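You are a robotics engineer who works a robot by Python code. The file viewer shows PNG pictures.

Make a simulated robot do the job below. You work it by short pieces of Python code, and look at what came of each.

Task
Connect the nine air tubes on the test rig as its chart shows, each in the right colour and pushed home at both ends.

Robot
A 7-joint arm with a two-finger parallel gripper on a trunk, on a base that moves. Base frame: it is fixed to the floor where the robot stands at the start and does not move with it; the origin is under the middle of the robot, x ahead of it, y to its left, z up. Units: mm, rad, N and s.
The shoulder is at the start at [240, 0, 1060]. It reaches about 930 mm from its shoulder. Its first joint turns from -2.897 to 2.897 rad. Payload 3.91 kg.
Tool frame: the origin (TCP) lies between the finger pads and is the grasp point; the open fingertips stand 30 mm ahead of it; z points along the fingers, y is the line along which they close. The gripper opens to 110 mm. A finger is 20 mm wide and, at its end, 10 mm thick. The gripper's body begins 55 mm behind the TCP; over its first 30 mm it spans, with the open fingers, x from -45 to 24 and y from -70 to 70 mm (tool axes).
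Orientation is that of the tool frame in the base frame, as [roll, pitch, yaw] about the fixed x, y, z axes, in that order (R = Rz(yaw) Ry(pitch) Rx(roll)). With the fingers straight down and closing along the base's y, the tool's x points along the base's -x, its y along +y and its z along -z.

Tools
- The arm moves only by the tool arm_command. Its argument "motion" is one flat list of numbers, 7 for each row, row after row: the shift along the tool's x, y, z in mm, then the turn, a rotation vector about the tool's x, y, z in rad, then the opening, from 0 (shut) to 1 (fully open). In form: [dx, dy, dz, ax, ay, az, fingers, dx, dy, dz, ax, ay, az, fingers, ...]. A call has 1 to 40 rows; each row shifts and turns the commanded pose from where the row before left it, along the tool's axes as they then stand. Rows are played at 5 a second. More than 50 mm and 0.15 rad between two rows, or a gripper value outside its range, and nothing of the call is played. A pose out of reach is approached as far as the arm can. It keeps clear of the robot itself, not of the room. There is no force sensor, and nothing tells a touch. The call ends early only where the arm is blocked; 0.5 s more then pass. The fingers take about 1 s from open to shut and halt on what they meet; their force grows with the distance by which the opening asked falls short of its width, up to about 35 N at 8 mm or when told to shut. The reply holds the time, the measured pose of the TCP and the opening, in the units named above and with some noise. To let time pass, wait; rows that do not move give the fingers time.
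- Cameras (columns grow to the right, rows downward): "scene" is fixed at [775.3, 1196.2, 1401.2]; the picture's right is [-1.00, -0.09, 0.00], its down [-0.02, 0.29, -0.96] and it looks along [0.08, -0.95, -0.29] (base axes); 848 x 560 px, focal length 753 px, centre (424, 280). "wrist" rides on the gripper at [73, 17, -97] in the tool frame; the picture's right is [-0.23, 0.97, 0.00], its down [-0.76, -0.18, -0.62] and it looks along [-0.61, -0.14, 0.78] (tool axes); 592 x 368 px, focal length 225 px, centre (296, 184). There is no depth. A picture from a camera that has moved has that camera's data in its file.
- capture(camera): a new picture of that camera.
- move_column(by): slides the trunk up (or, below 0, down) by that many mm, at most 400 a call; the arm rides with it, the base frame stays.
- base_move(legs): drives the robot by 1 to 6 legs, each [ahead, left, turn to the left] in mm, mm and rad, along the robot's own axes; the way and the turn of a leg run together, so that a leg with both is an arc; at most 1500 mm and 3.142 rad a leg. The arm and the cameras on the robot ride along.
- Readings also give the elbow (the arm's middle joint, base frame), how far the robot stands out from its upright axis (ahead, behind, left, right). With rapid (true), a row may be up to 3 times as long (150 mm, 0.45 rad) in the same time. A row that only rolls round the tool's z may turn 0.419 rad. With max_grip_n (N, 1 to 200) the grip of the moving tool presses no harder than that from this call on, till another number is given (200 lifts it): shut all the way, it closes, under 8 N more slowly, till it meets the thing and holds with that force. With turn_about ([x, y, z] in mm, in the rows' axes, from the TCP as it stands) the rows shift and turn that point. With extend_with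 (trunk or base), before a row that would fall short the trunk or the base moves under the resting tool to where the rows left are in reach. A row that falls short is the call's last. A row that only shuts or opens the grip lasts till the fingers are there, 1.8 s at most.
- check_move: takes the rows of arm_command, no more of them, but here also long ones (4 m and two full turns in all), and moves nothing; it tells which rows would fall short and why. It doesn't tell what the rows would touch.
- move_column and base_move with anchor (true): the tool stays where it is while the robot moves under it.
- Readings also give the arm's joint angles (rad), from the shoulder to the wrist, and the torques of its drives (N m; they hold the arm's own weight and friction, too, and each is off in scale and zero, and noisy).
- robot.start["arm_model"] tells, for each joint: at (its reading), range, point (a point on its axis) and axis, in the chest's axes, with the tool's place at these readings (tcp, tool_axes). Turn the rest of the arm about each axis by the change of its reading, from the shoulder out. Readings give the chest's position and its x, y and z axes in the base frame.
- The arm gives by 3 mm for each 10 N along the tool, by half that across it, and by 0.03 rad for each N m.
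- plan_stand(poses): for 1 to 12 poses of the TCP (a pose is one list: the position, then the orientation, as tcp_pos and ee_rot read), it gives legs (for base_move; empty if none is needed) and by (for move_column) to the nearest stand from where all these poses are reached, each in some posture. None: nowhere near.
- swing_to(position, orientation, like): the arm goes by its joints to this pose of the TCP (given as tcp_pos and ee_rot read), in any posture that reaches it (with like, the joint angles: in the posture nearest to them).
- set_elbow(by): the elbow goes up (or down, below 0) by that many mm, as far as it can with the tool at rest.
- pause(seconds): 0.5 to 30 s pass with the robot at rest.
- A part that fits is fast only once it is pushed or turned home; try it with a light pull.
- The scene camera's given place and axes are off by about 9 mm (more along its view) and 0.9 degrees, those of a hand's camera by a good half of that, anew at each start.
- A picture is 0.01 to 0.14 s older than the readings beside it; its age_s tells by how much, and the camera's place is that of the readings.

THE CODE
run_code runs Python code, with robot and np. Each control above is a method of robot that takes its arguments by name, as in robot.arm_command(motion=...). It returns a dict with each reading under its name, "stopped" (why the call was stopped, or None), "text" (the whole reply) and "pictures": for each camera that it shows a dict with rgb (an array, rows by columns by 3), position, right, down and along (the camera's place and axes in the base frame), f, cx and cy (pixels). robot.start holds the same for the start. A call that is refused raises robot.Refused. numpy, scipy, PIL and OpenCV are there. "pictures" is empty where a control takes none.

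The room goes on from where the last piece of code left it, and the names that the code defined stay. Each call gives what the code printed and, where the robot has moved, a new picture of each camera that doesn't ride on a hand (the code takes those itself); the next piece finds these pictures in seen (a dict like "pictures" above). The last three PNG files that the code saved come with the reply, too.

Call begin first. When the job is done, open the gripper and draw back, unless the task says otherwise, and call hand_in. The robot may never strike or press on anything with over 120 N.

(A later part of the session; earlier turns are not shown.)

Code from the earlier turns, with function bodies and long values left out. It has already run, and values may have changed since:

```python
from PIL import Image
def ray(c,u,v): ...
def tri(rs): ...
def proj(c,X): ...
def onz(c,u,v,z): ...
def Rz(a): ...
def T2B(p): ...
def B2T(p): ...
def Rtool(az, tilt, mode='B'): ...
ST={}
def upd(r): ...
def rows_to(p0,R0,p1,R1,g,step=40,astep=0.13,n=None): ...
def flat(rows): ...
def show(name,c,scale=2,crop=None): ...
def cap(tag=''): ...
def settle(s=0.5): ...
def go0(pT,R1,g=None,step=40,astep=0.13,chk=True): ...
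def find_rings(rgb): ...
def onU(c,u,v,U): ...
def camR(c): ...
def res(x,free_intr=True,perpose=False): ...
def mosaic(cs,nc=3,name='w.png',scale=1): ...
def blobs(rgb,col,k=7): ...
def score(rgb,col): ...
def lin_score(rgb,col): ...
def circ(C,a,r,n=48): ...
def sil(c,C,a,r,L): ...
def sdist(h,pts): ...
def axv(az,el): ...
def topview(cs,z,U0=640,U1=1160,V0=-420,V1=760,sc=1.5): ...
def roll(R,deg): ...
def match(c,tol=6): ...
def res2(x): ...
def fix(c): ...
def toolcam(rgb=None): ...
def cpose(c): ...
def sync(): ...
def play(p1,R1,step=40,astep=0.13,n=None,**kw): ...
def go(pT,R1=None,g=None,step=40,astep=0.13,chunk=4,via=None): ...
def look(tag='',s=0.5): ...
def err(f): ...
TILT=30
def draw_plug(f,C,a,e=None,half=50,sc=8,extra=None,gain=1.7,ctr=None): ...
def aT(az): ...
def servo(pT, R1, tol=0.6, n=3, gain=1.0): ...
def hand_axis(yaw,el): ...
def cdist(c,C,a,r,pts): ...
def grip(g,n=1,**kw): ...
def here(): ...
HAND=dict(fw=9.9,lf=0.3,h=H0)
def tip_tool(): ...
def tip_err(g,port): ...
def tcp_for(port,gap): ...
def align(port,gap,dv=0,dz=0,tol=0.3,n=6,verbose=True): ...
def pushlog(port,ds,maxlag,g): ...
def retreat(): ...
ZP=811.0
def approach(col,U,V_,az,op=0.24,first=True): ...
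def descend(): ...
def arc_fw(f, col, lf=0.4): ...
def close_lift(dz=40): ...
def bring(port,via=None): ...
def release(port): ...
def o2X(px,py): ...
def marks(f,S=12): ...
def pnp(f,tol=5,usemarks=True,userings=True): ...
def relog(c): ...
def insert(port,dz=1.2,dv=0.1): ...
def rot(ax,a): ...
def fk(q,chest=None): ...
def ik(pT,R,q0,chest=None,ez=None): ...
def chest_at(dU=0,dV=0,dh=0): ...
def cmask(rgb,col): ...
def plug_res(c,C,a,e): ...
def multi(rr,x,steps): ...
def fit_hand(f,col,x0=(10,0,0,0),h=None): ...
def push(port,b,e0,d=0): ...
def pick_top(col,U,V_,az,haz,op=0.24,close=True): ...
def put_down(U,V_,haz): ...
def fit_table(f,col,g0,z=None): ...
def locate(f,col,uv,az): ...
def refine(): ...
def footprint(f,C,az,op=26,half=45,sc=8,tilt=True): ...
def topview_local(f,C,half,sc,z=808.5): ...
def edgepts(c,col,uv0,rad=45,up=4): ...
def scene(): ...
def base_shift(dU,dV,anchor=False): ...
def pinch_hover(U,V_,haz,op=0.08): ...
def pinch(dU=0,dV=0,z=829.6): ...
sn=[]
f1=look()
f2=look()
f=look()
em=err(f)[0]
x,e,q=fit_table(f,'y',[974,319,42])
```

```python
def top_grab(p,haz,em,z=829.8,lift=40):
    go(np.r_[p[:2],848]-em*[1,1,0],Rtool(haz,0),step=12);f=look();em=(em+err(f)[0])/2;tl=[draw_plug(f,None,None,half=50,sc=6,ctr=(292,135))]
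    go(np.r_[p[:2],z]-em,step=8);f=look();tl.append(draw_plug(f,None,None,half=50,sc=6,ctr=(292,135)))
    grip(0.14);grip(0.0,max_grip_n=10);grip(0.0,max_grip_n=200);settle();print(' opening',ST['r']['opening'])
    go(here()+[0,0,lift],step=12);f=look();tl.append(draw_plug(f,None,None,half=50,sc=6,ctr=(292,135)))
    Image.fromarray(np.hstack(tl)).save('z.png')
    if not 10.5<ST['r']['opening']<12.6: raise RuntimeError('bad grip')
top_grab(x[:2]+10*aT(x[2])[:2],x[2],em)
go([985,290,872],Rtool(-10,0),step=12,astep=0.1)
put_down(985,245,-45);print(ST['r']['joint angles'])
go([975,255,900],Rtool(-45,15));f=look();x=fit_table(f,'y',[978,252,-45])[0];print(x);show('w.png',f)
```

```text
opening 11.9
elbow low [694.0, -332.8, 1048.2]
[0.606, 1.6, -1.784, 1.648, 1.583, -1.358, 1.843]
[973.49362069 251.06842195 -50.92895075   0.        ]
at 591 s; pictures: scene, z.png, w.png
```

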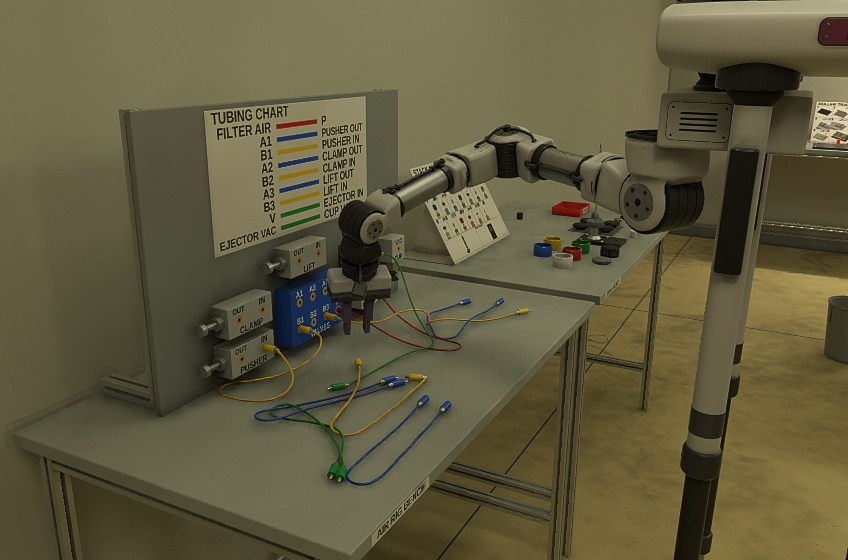

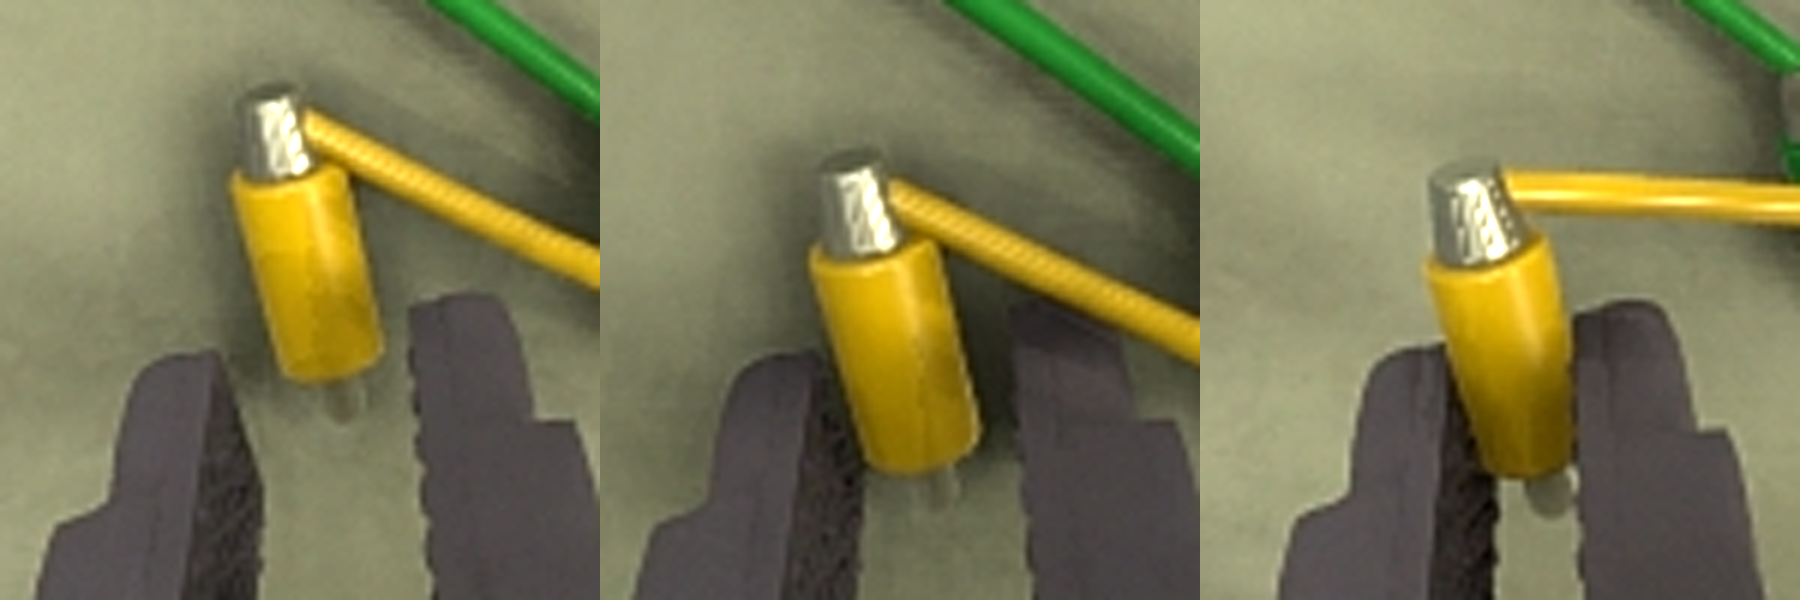

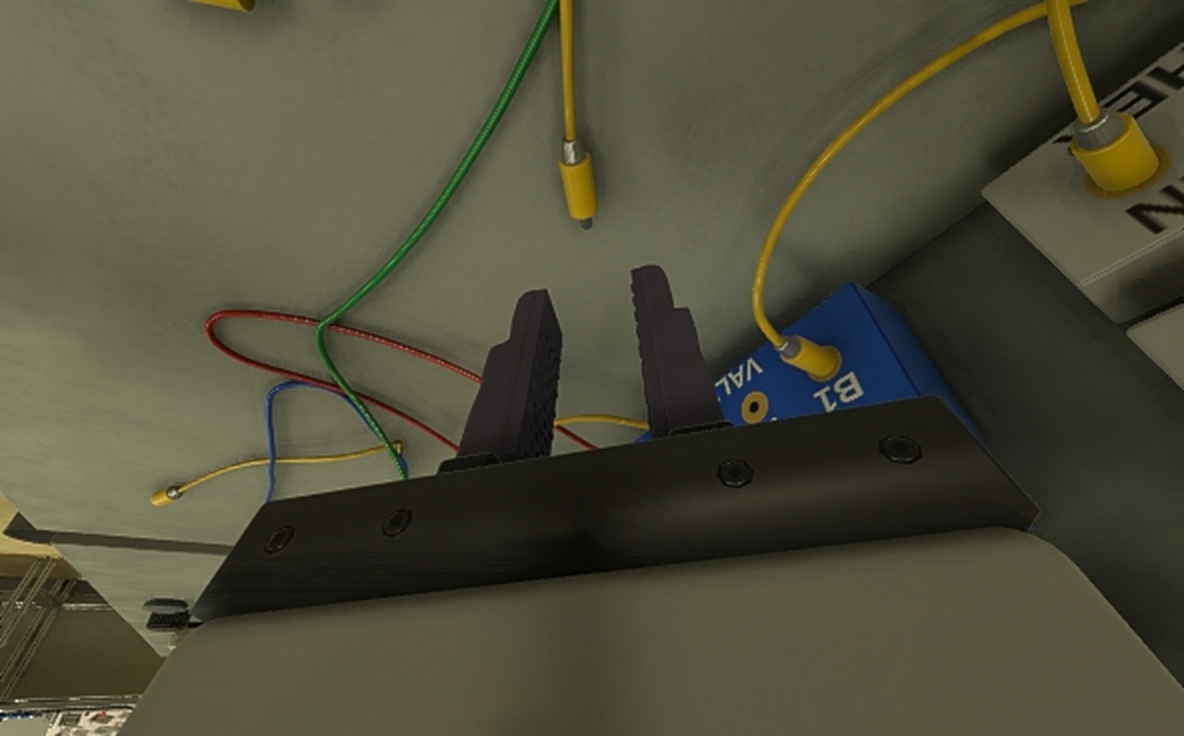

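```python
approach('y',*x[:3]);descend();refine();close_lift(60)
g=bring('B2',via=[([1000,225,895],-15)])
```

```text
hover [973.6 252.2 -51.4   0. ] 0.65 [0.415, 1.716, -1.951, 1.819, 1.229, -1.525, 2.36] [742.7, -301.6, 1197.3]
 low [974.3 252.5 -52.3   0. ] 0.63 [-0.9  -0.57  1.84]
 near [7.67 0.01 0.1  0.  ] 0.67 [-0.24 -1.34  1.03]
 down [6.95 0.02 1.31 0.  ] 0.67 (array([-1.4 , -0.45,  3.39]), array([-0.0046, -0.0046,  0.0014]))
 arc 6.48 6.96 6.95 opening 11.7
 bring 18 0.043 [] [-13.87  -0.8    1.55] [673.4, -364.3, 1195.8] [0.668, 1.723, -1.957, 1.759, 1.1, -0.972, 1.335]
at 606 s; pictures: scene, z.png, w.png
```

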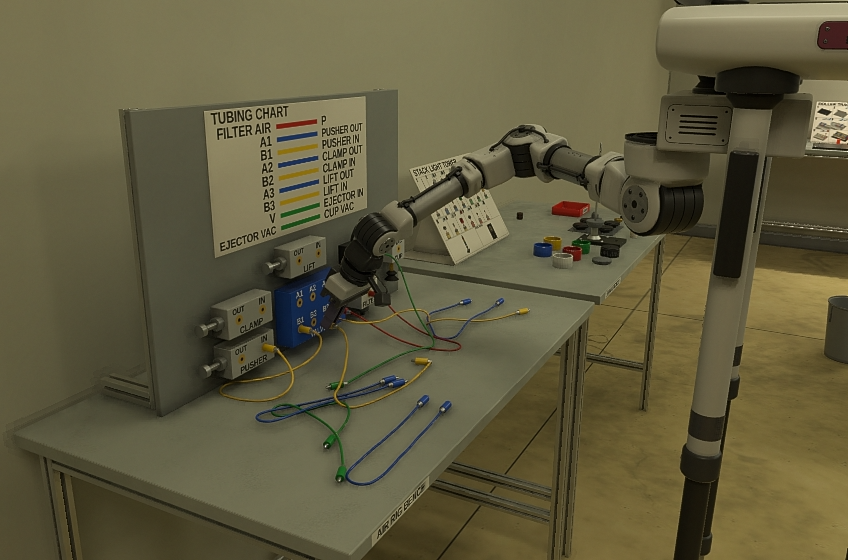

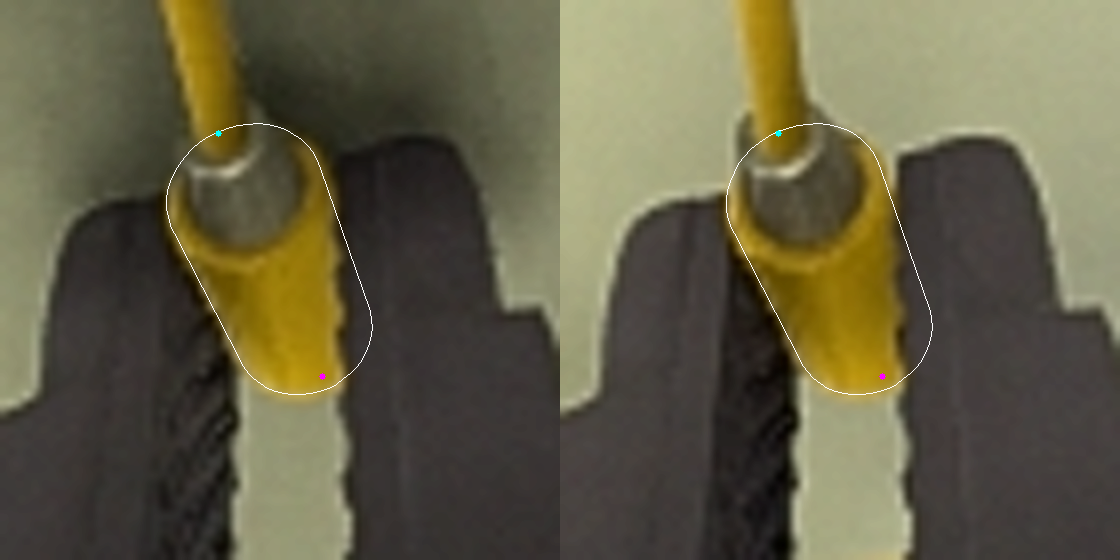

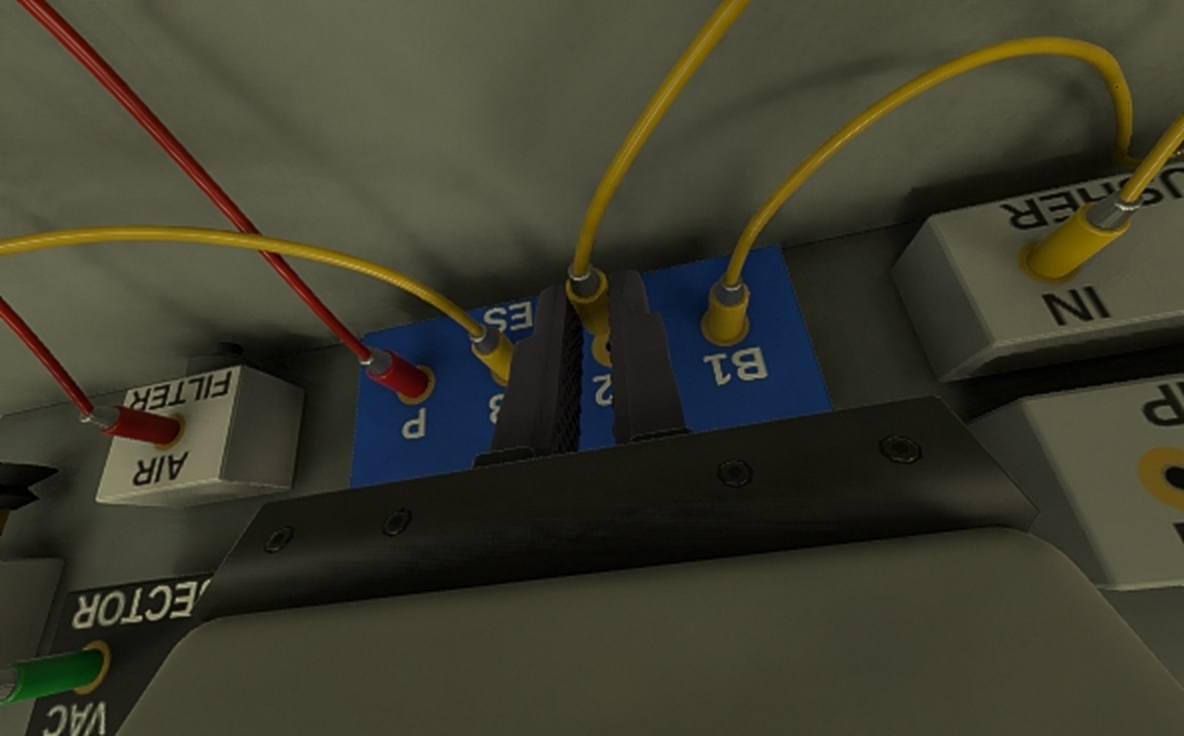

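```python
insert('B2',dz=1.5);release('B2')
def survey(pts,U0=680,U1=1100,V0=100,V1=700,sc=2.6):
    fs=[]
    for p in pts:
        go(p,Rtool(0,-12),g=1.0);fs.append(look())
    Image.fromarray(topview(fs,ZP,U0=U0,U1=U1,V0=V0,V1=V1,sc=sc)).save('top.png');return fs
go([960,230,990],Rtool(0,10))
fs=survey([[960,280,990],[960,450,980],[820,480,970],[820,280,970]])
```

```text
start [-3.01  0.39  1.55] 19
 depth/lag -1.0/-0.0 1.0/0.0 2.1/0.9 3.2/1.8 4.2/2.8 5.0/4.0 5.9/5.1 9.3/3.7 10.0/5.0 10.0/7.0 [9.99 0.11 1.95]
 pull [9.9  0.09 2.1 ] [-0.0001 -0.0061 -0.0024]
 reseat [10.    0.11  1.95]
at 635 s; pictures: scene, z.png, w.png, top.png
```

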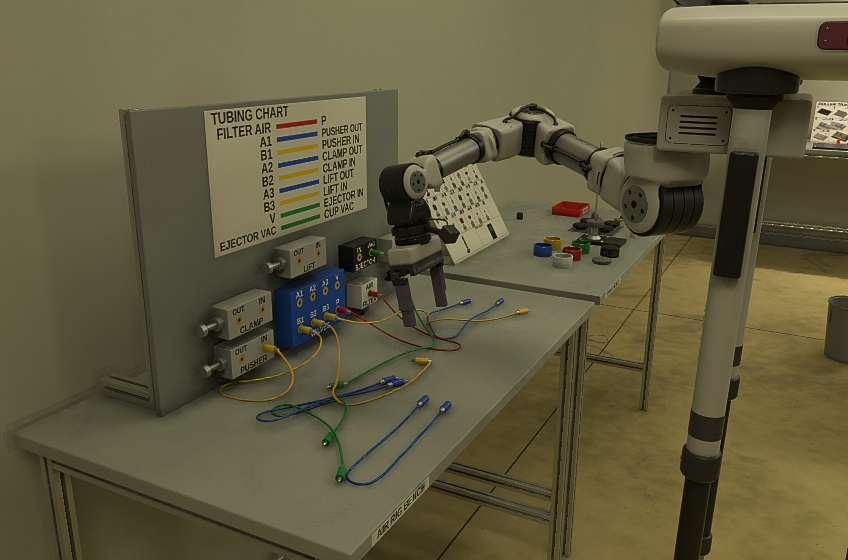

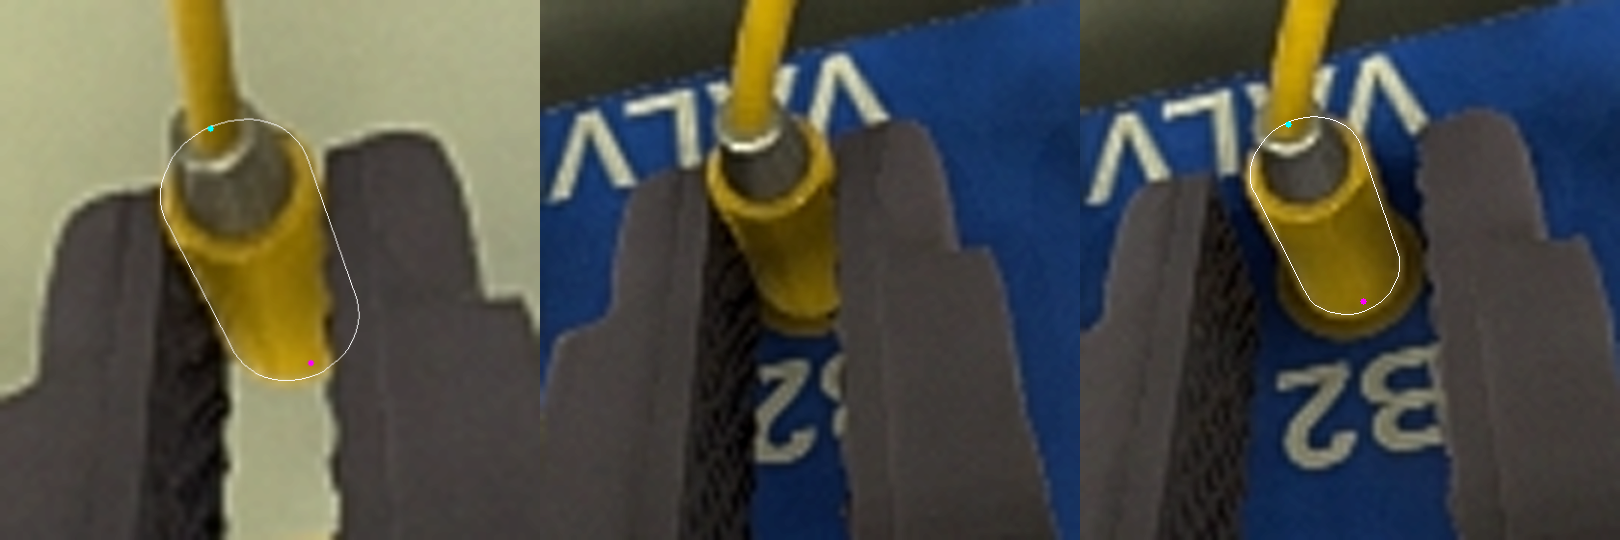

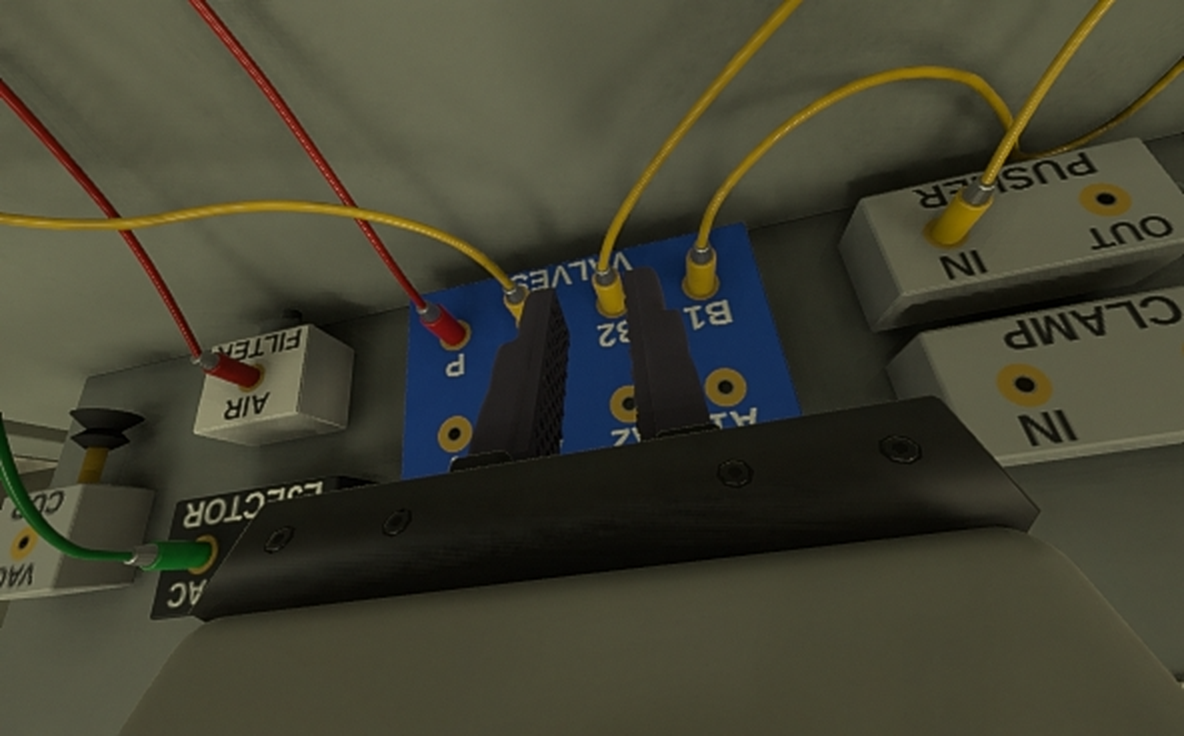

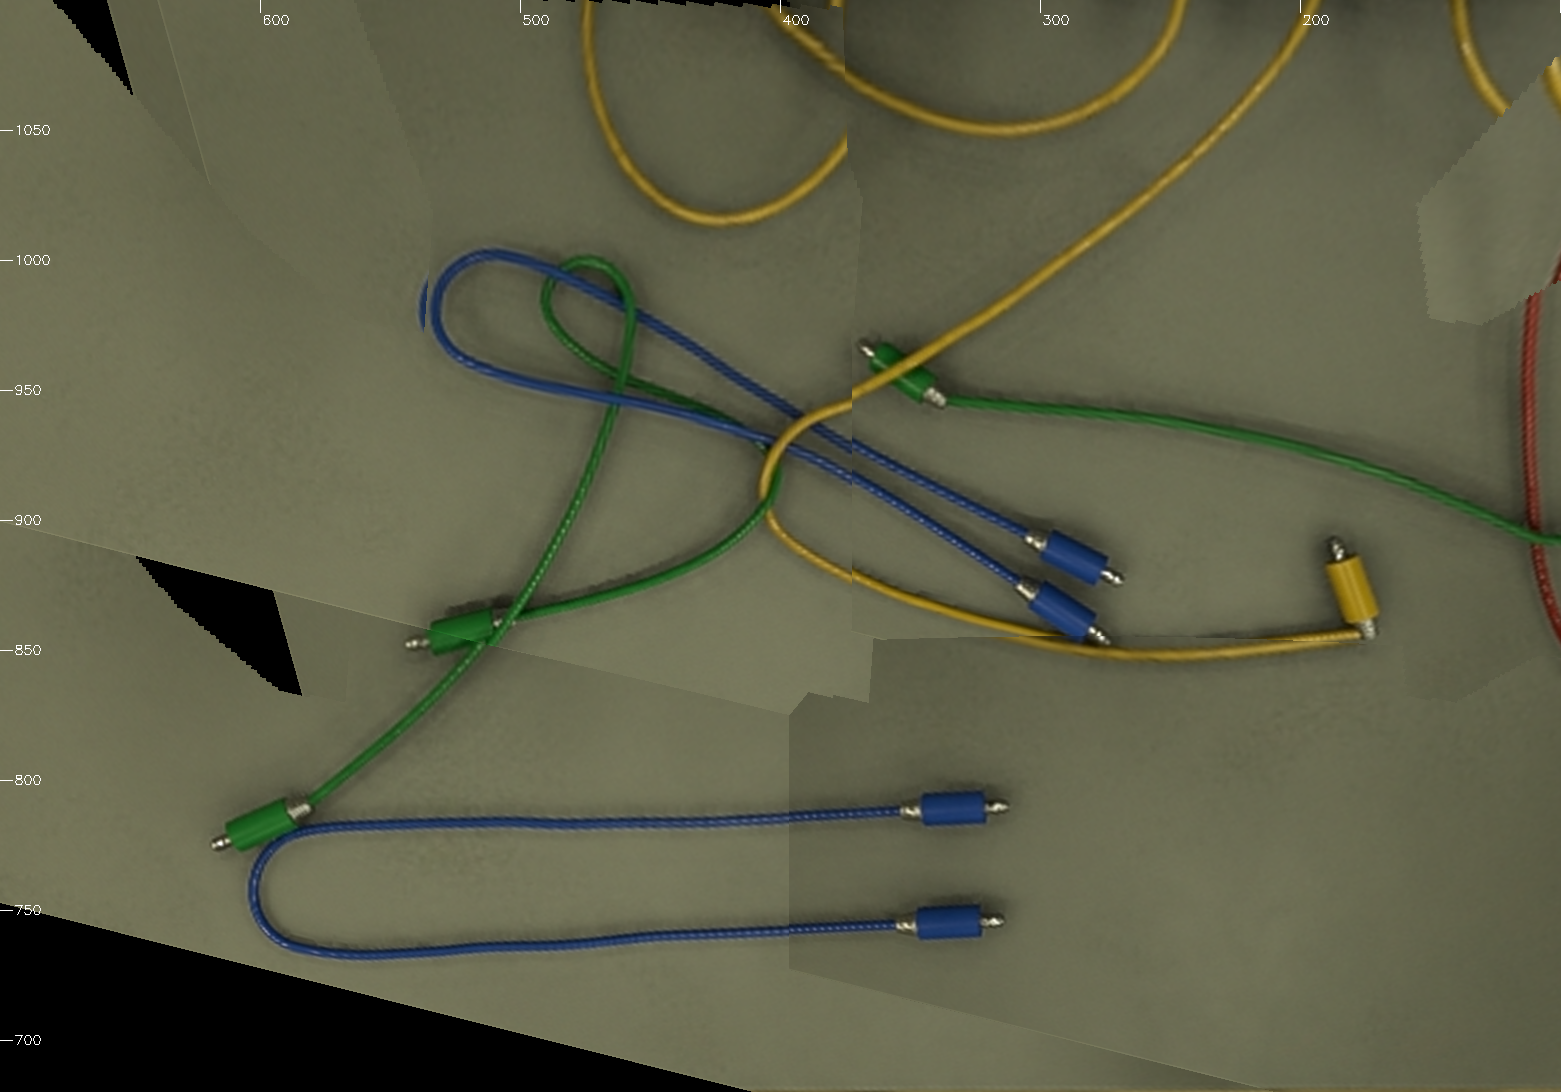

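```python
go([920,290,930],Rtool(45,0),g=0.1);f=pinch_hover(942.5,295,85,op=0.1)
```

```text
[0.524, 1.597, -1.84, 1.737, 1.555, -1.3, -0.255] [719.4, -330.4, 1148.4]
at 641 s; pictures: scene, z.png
```

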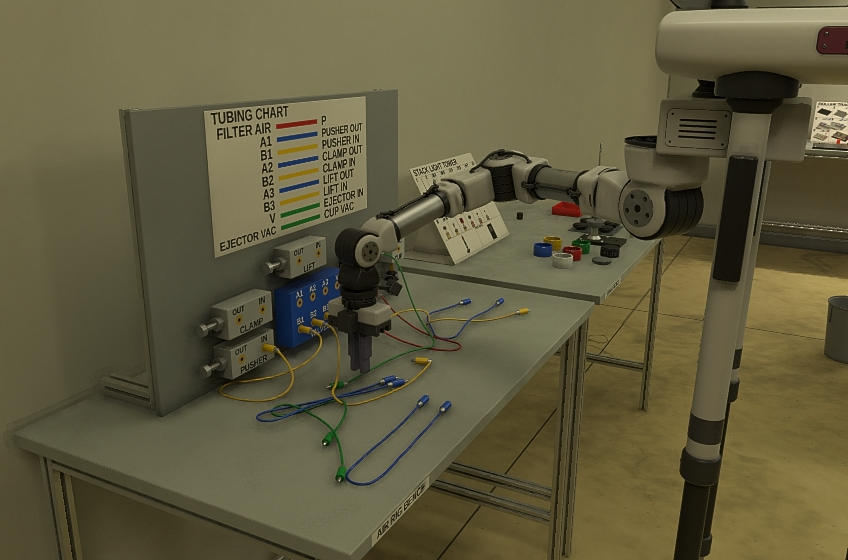

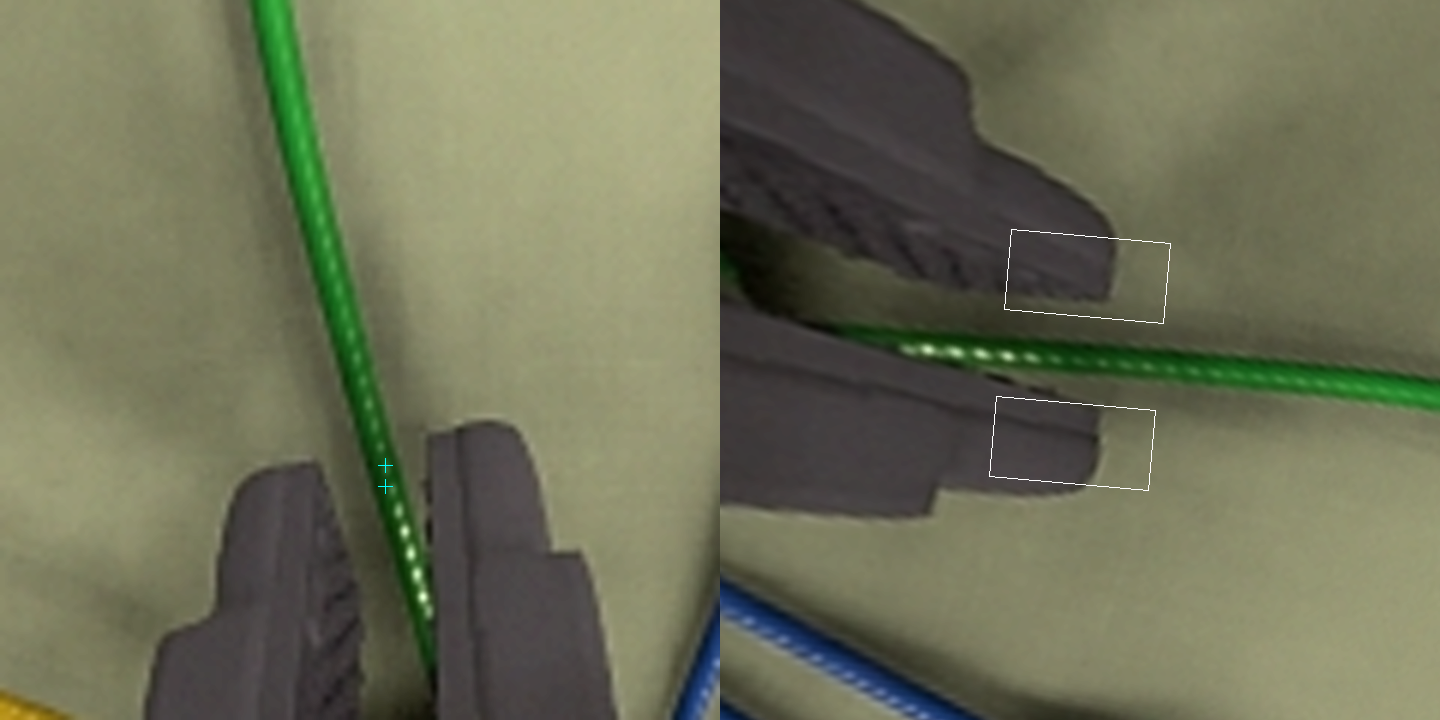

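```python
f=pinch()
go(here()+[-3,-50,1.5],step=8);go(here()+[0,-55,0],step=8);settle();grip(0.1,2);go(here()+[0,0,40],step=12)
go([930,220,910],Rtool(70,10),g=0.24);f=look();show('w.png',f)
```

```text
pinch 10.7
at 653 s; pictures: scene, w.png
```

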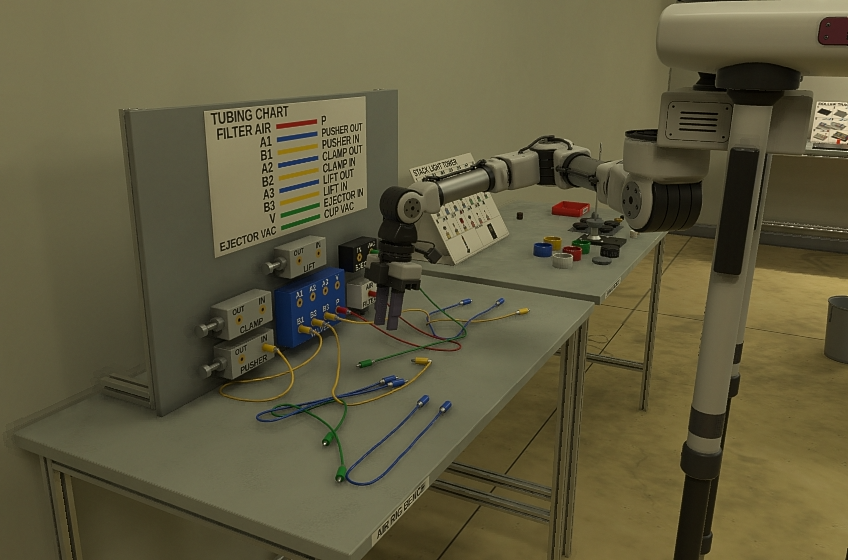

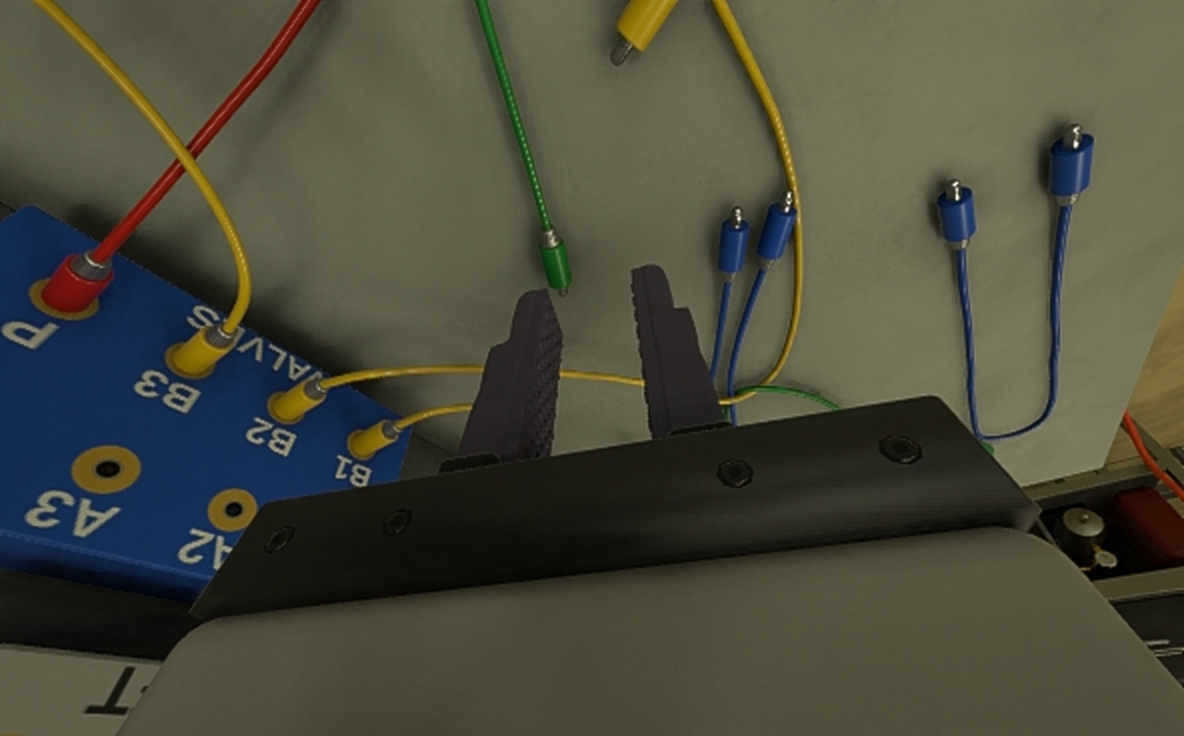

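```python
x=locate(f,'g',(277,132),70)
approach('g',*x[:3]);descend();refine();close_lift(60)
for pT,az in [([900,170,950],45),([870,0,990],15),([920,-143,980],0)]:
    go(pT,Rtool(az,TILT),step=20,astep=0.1)
f=look();print(arc_fw(f,'g'))
g=bring('CUP')
```

```text
g [963.2 244.7  64.4   0. ] 0.83
 hover [963.4 241.9  64.1   0. ] 0.8 [0.972, 1.414, -1.726, 1.951, 1.424, -0.965, -0.126] [581.8, -409.1, 1093.3]
 low [962.5 243.4  64.6   0. ] 0.76 [-0.39  0.42  2.14]
 near [ 6.77  0.28 -0.33  0.  ] 0.76 [-1.37 -0.21 -0.49]
 down [ 7.92  0.58 -0.25  0.  ] 0.74 (array([-1.69, -1.09,  2.25]), array([ 0.0049, -0.0026, -0.003 ]))
 arc 7.72 7.59 7.75 opening 11.3
7.97779840937656
 bring 13 0.101 ['EJ_IN'] [-14.8   -1.03   1.51] [470.2, -422.7, 1103.0] [1.288, 1.401, -1.468, 1.548, 1.257, -1.162, 0.288]
at 676 s; pictures: scene, z.png, w.png
```

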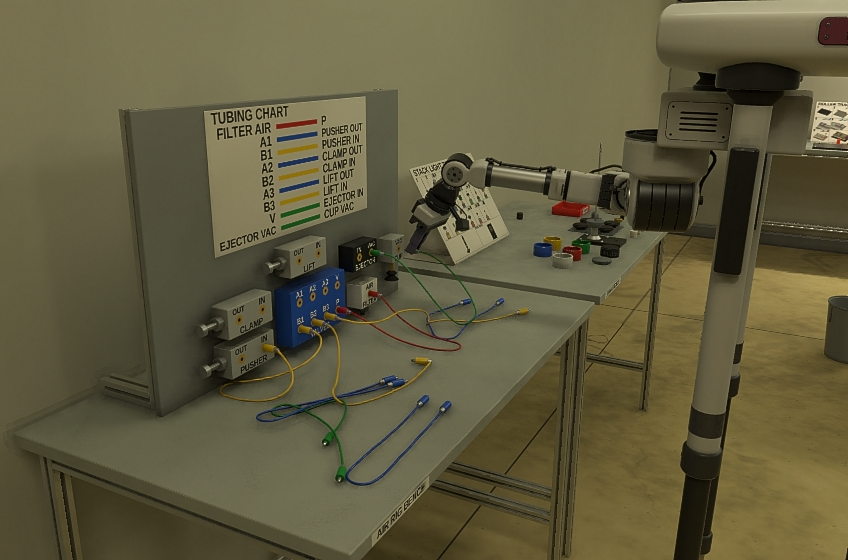

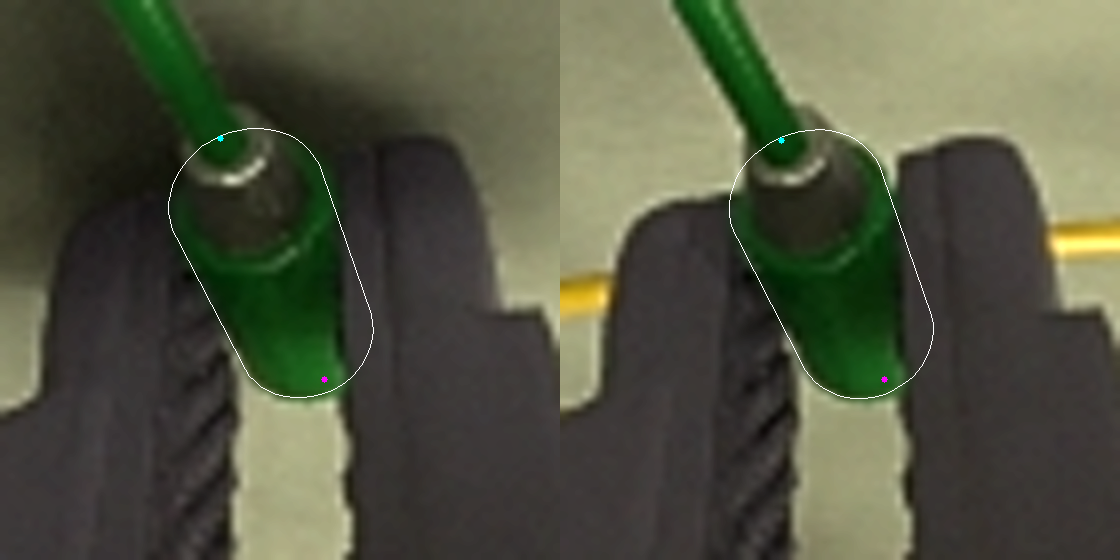

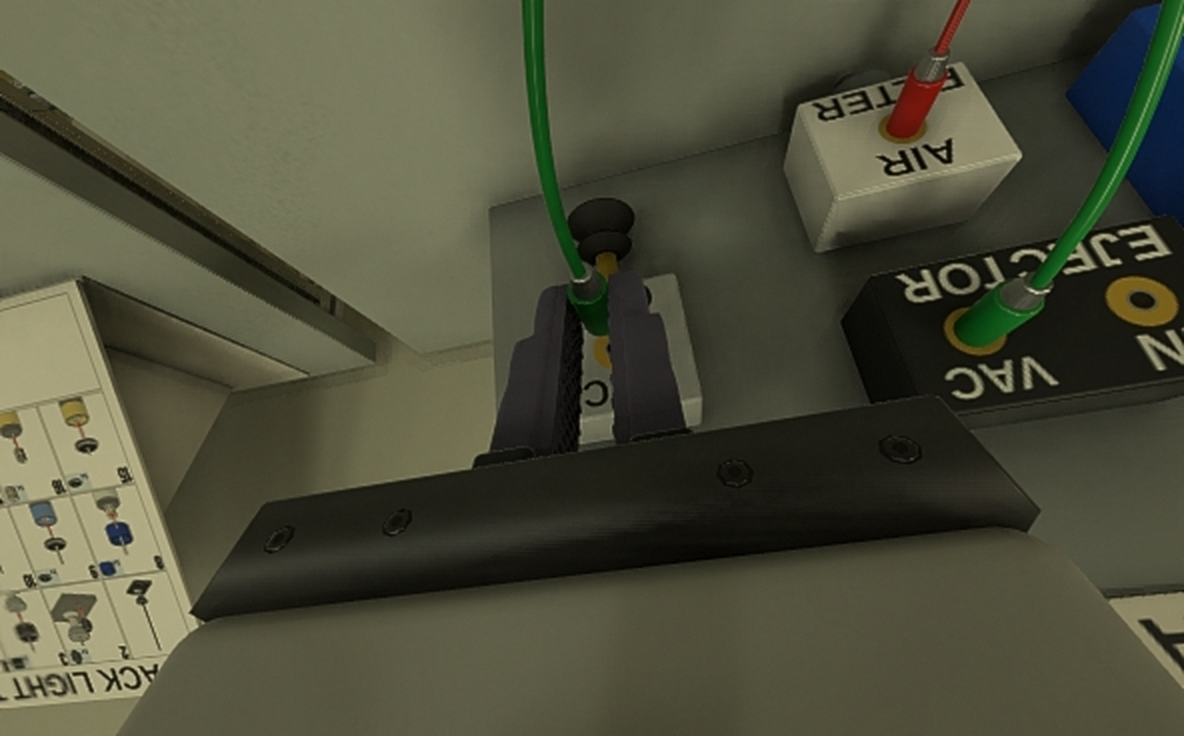

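```python
HAND['fw']=7.9
insert('CUP',dz=1.5);release('CUP')
go([950,-150,1030],Rtool(0,10))
fs=survey([[950,-150,1020],[930,-20,1040],[830,-130,1000]],V0=-380,V1=220)
```

```text
start [-3.69  0.11  1.42] 11
 depth/lag -1.3/-0.4 0.6/-0.3 1.9/0.4 2.6/1.7 3.8/2.5 4.7/3.6 7.3/3.0 9.1/3.3 9.4/4.9 9.2/7.1 [ 9.24 -0.17  2.11]
 pull [ 9.35 -0.18  2.2 ] [ 0.0014 -0.0065  0.0029]
 reseat [ 9.41 -0.22  2.08]
at 703 s; pictures: scene, z.png, w.png, top.png
```

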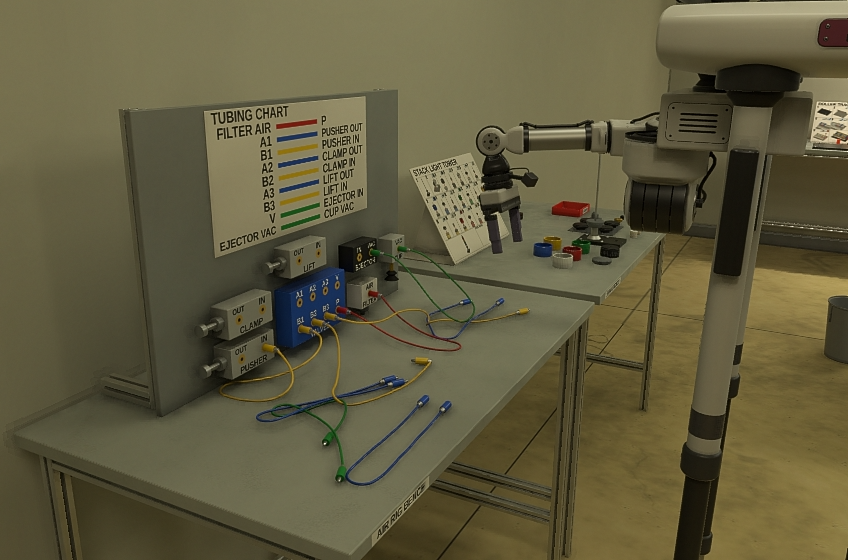

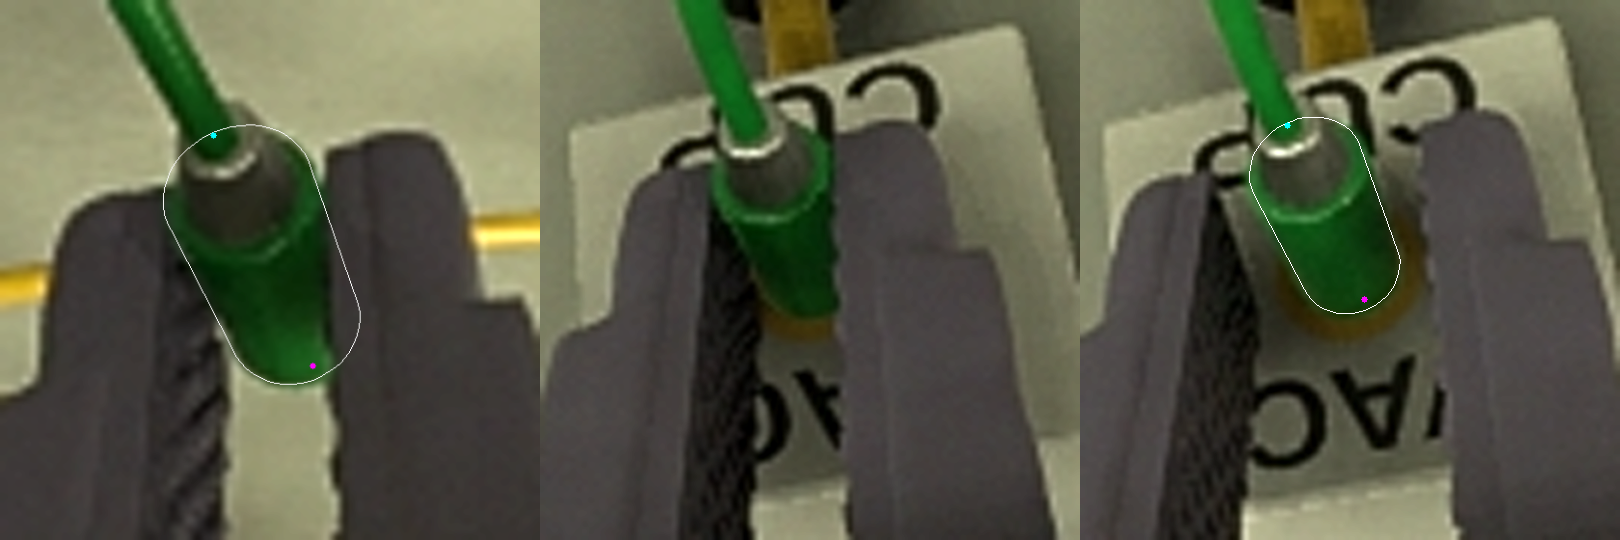

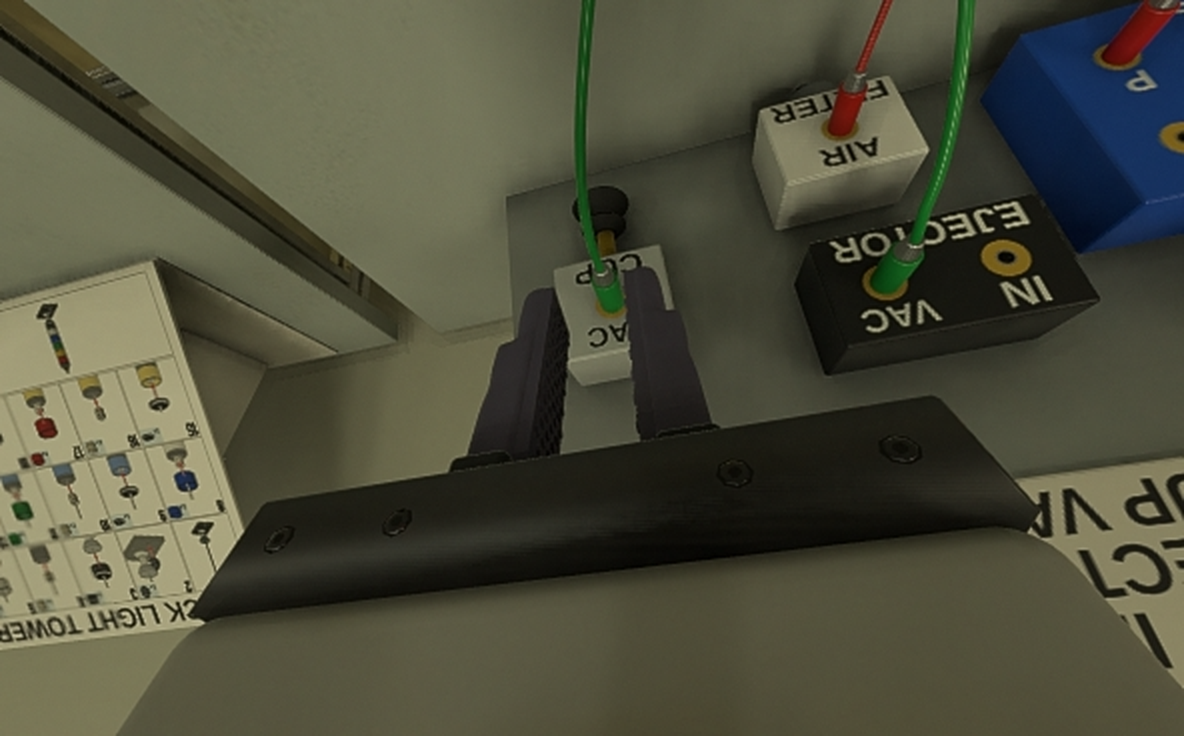

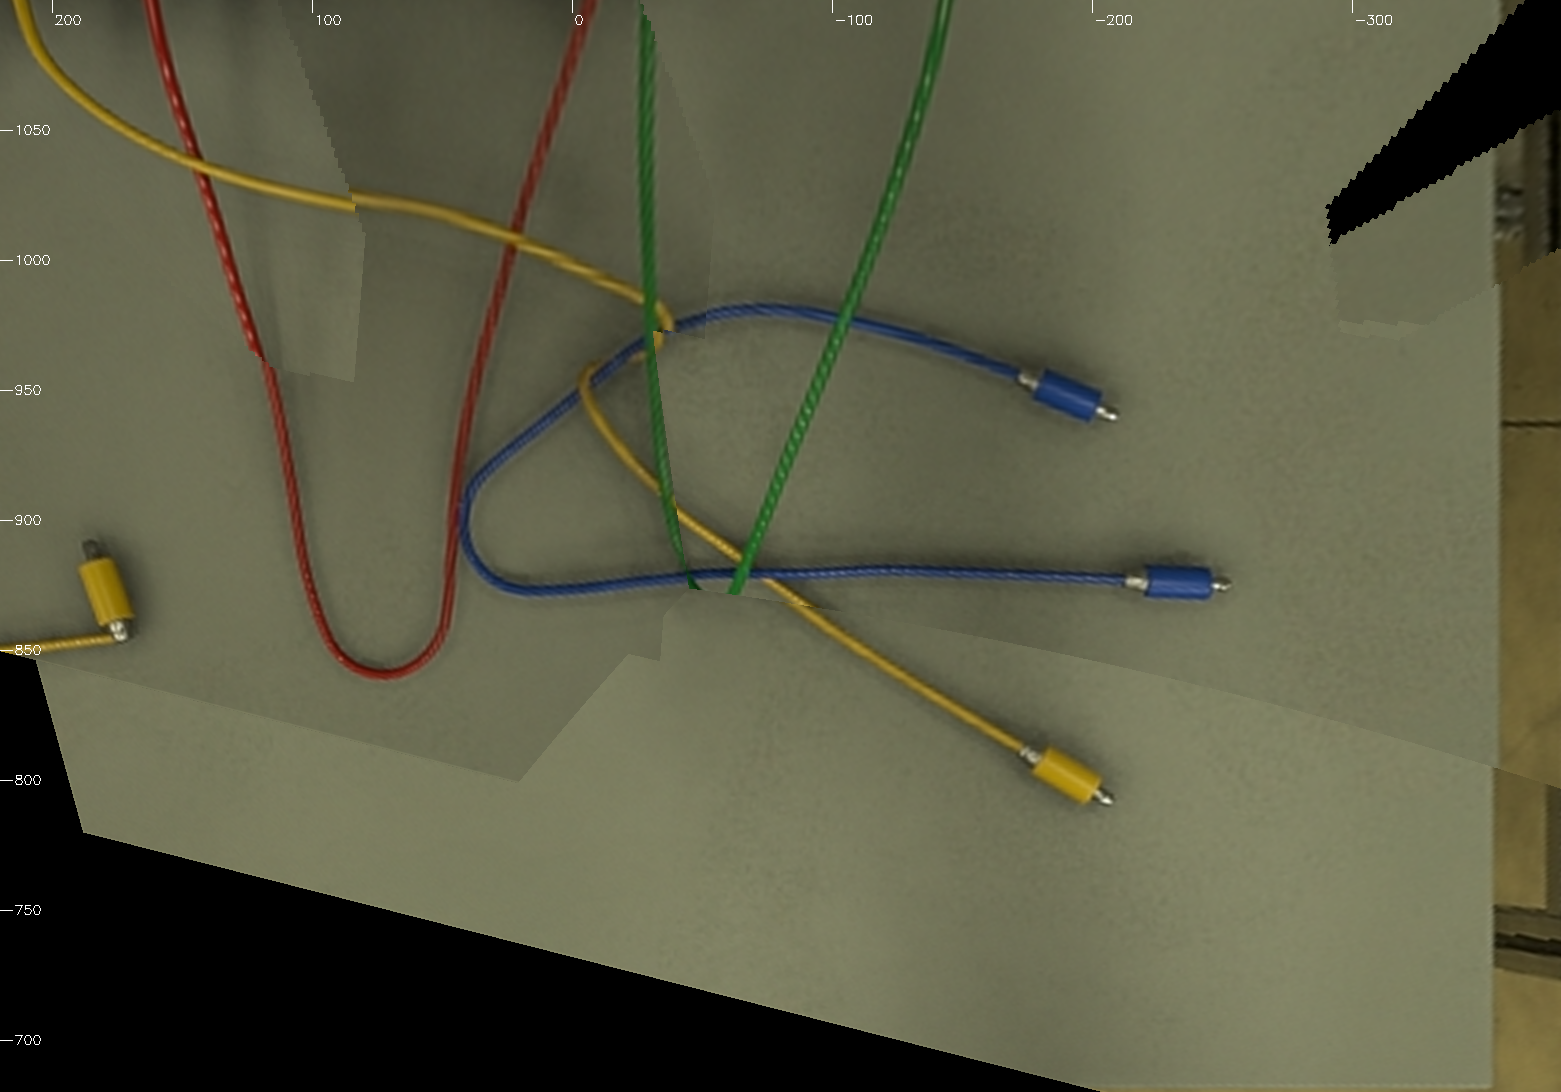

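```python
go([880,150,1010],Rtool(0,0))
base_shift(10,250)
go([960,430,885],Rtool(0,-20));f=look()
go([930,420,880],Rtool(-60,-10));f2=look()
Image.fromarray(np.hstack([topview_local(f,[940,440],90,5),topview_local(f2,[940,440],90,5)])).save('top.png');show('w.png',f,3,(100,0,500,240))
```

```text
base [231. 368.   0.] -0.391 [ 889.  395. 1015.] [671.6, -185.9, 1229.7] [1.019, 1.778, -1.527, 2.091, 1.772, -1.51, 1.091]
at 715 s; pictures: scene, top.png, w.png
```

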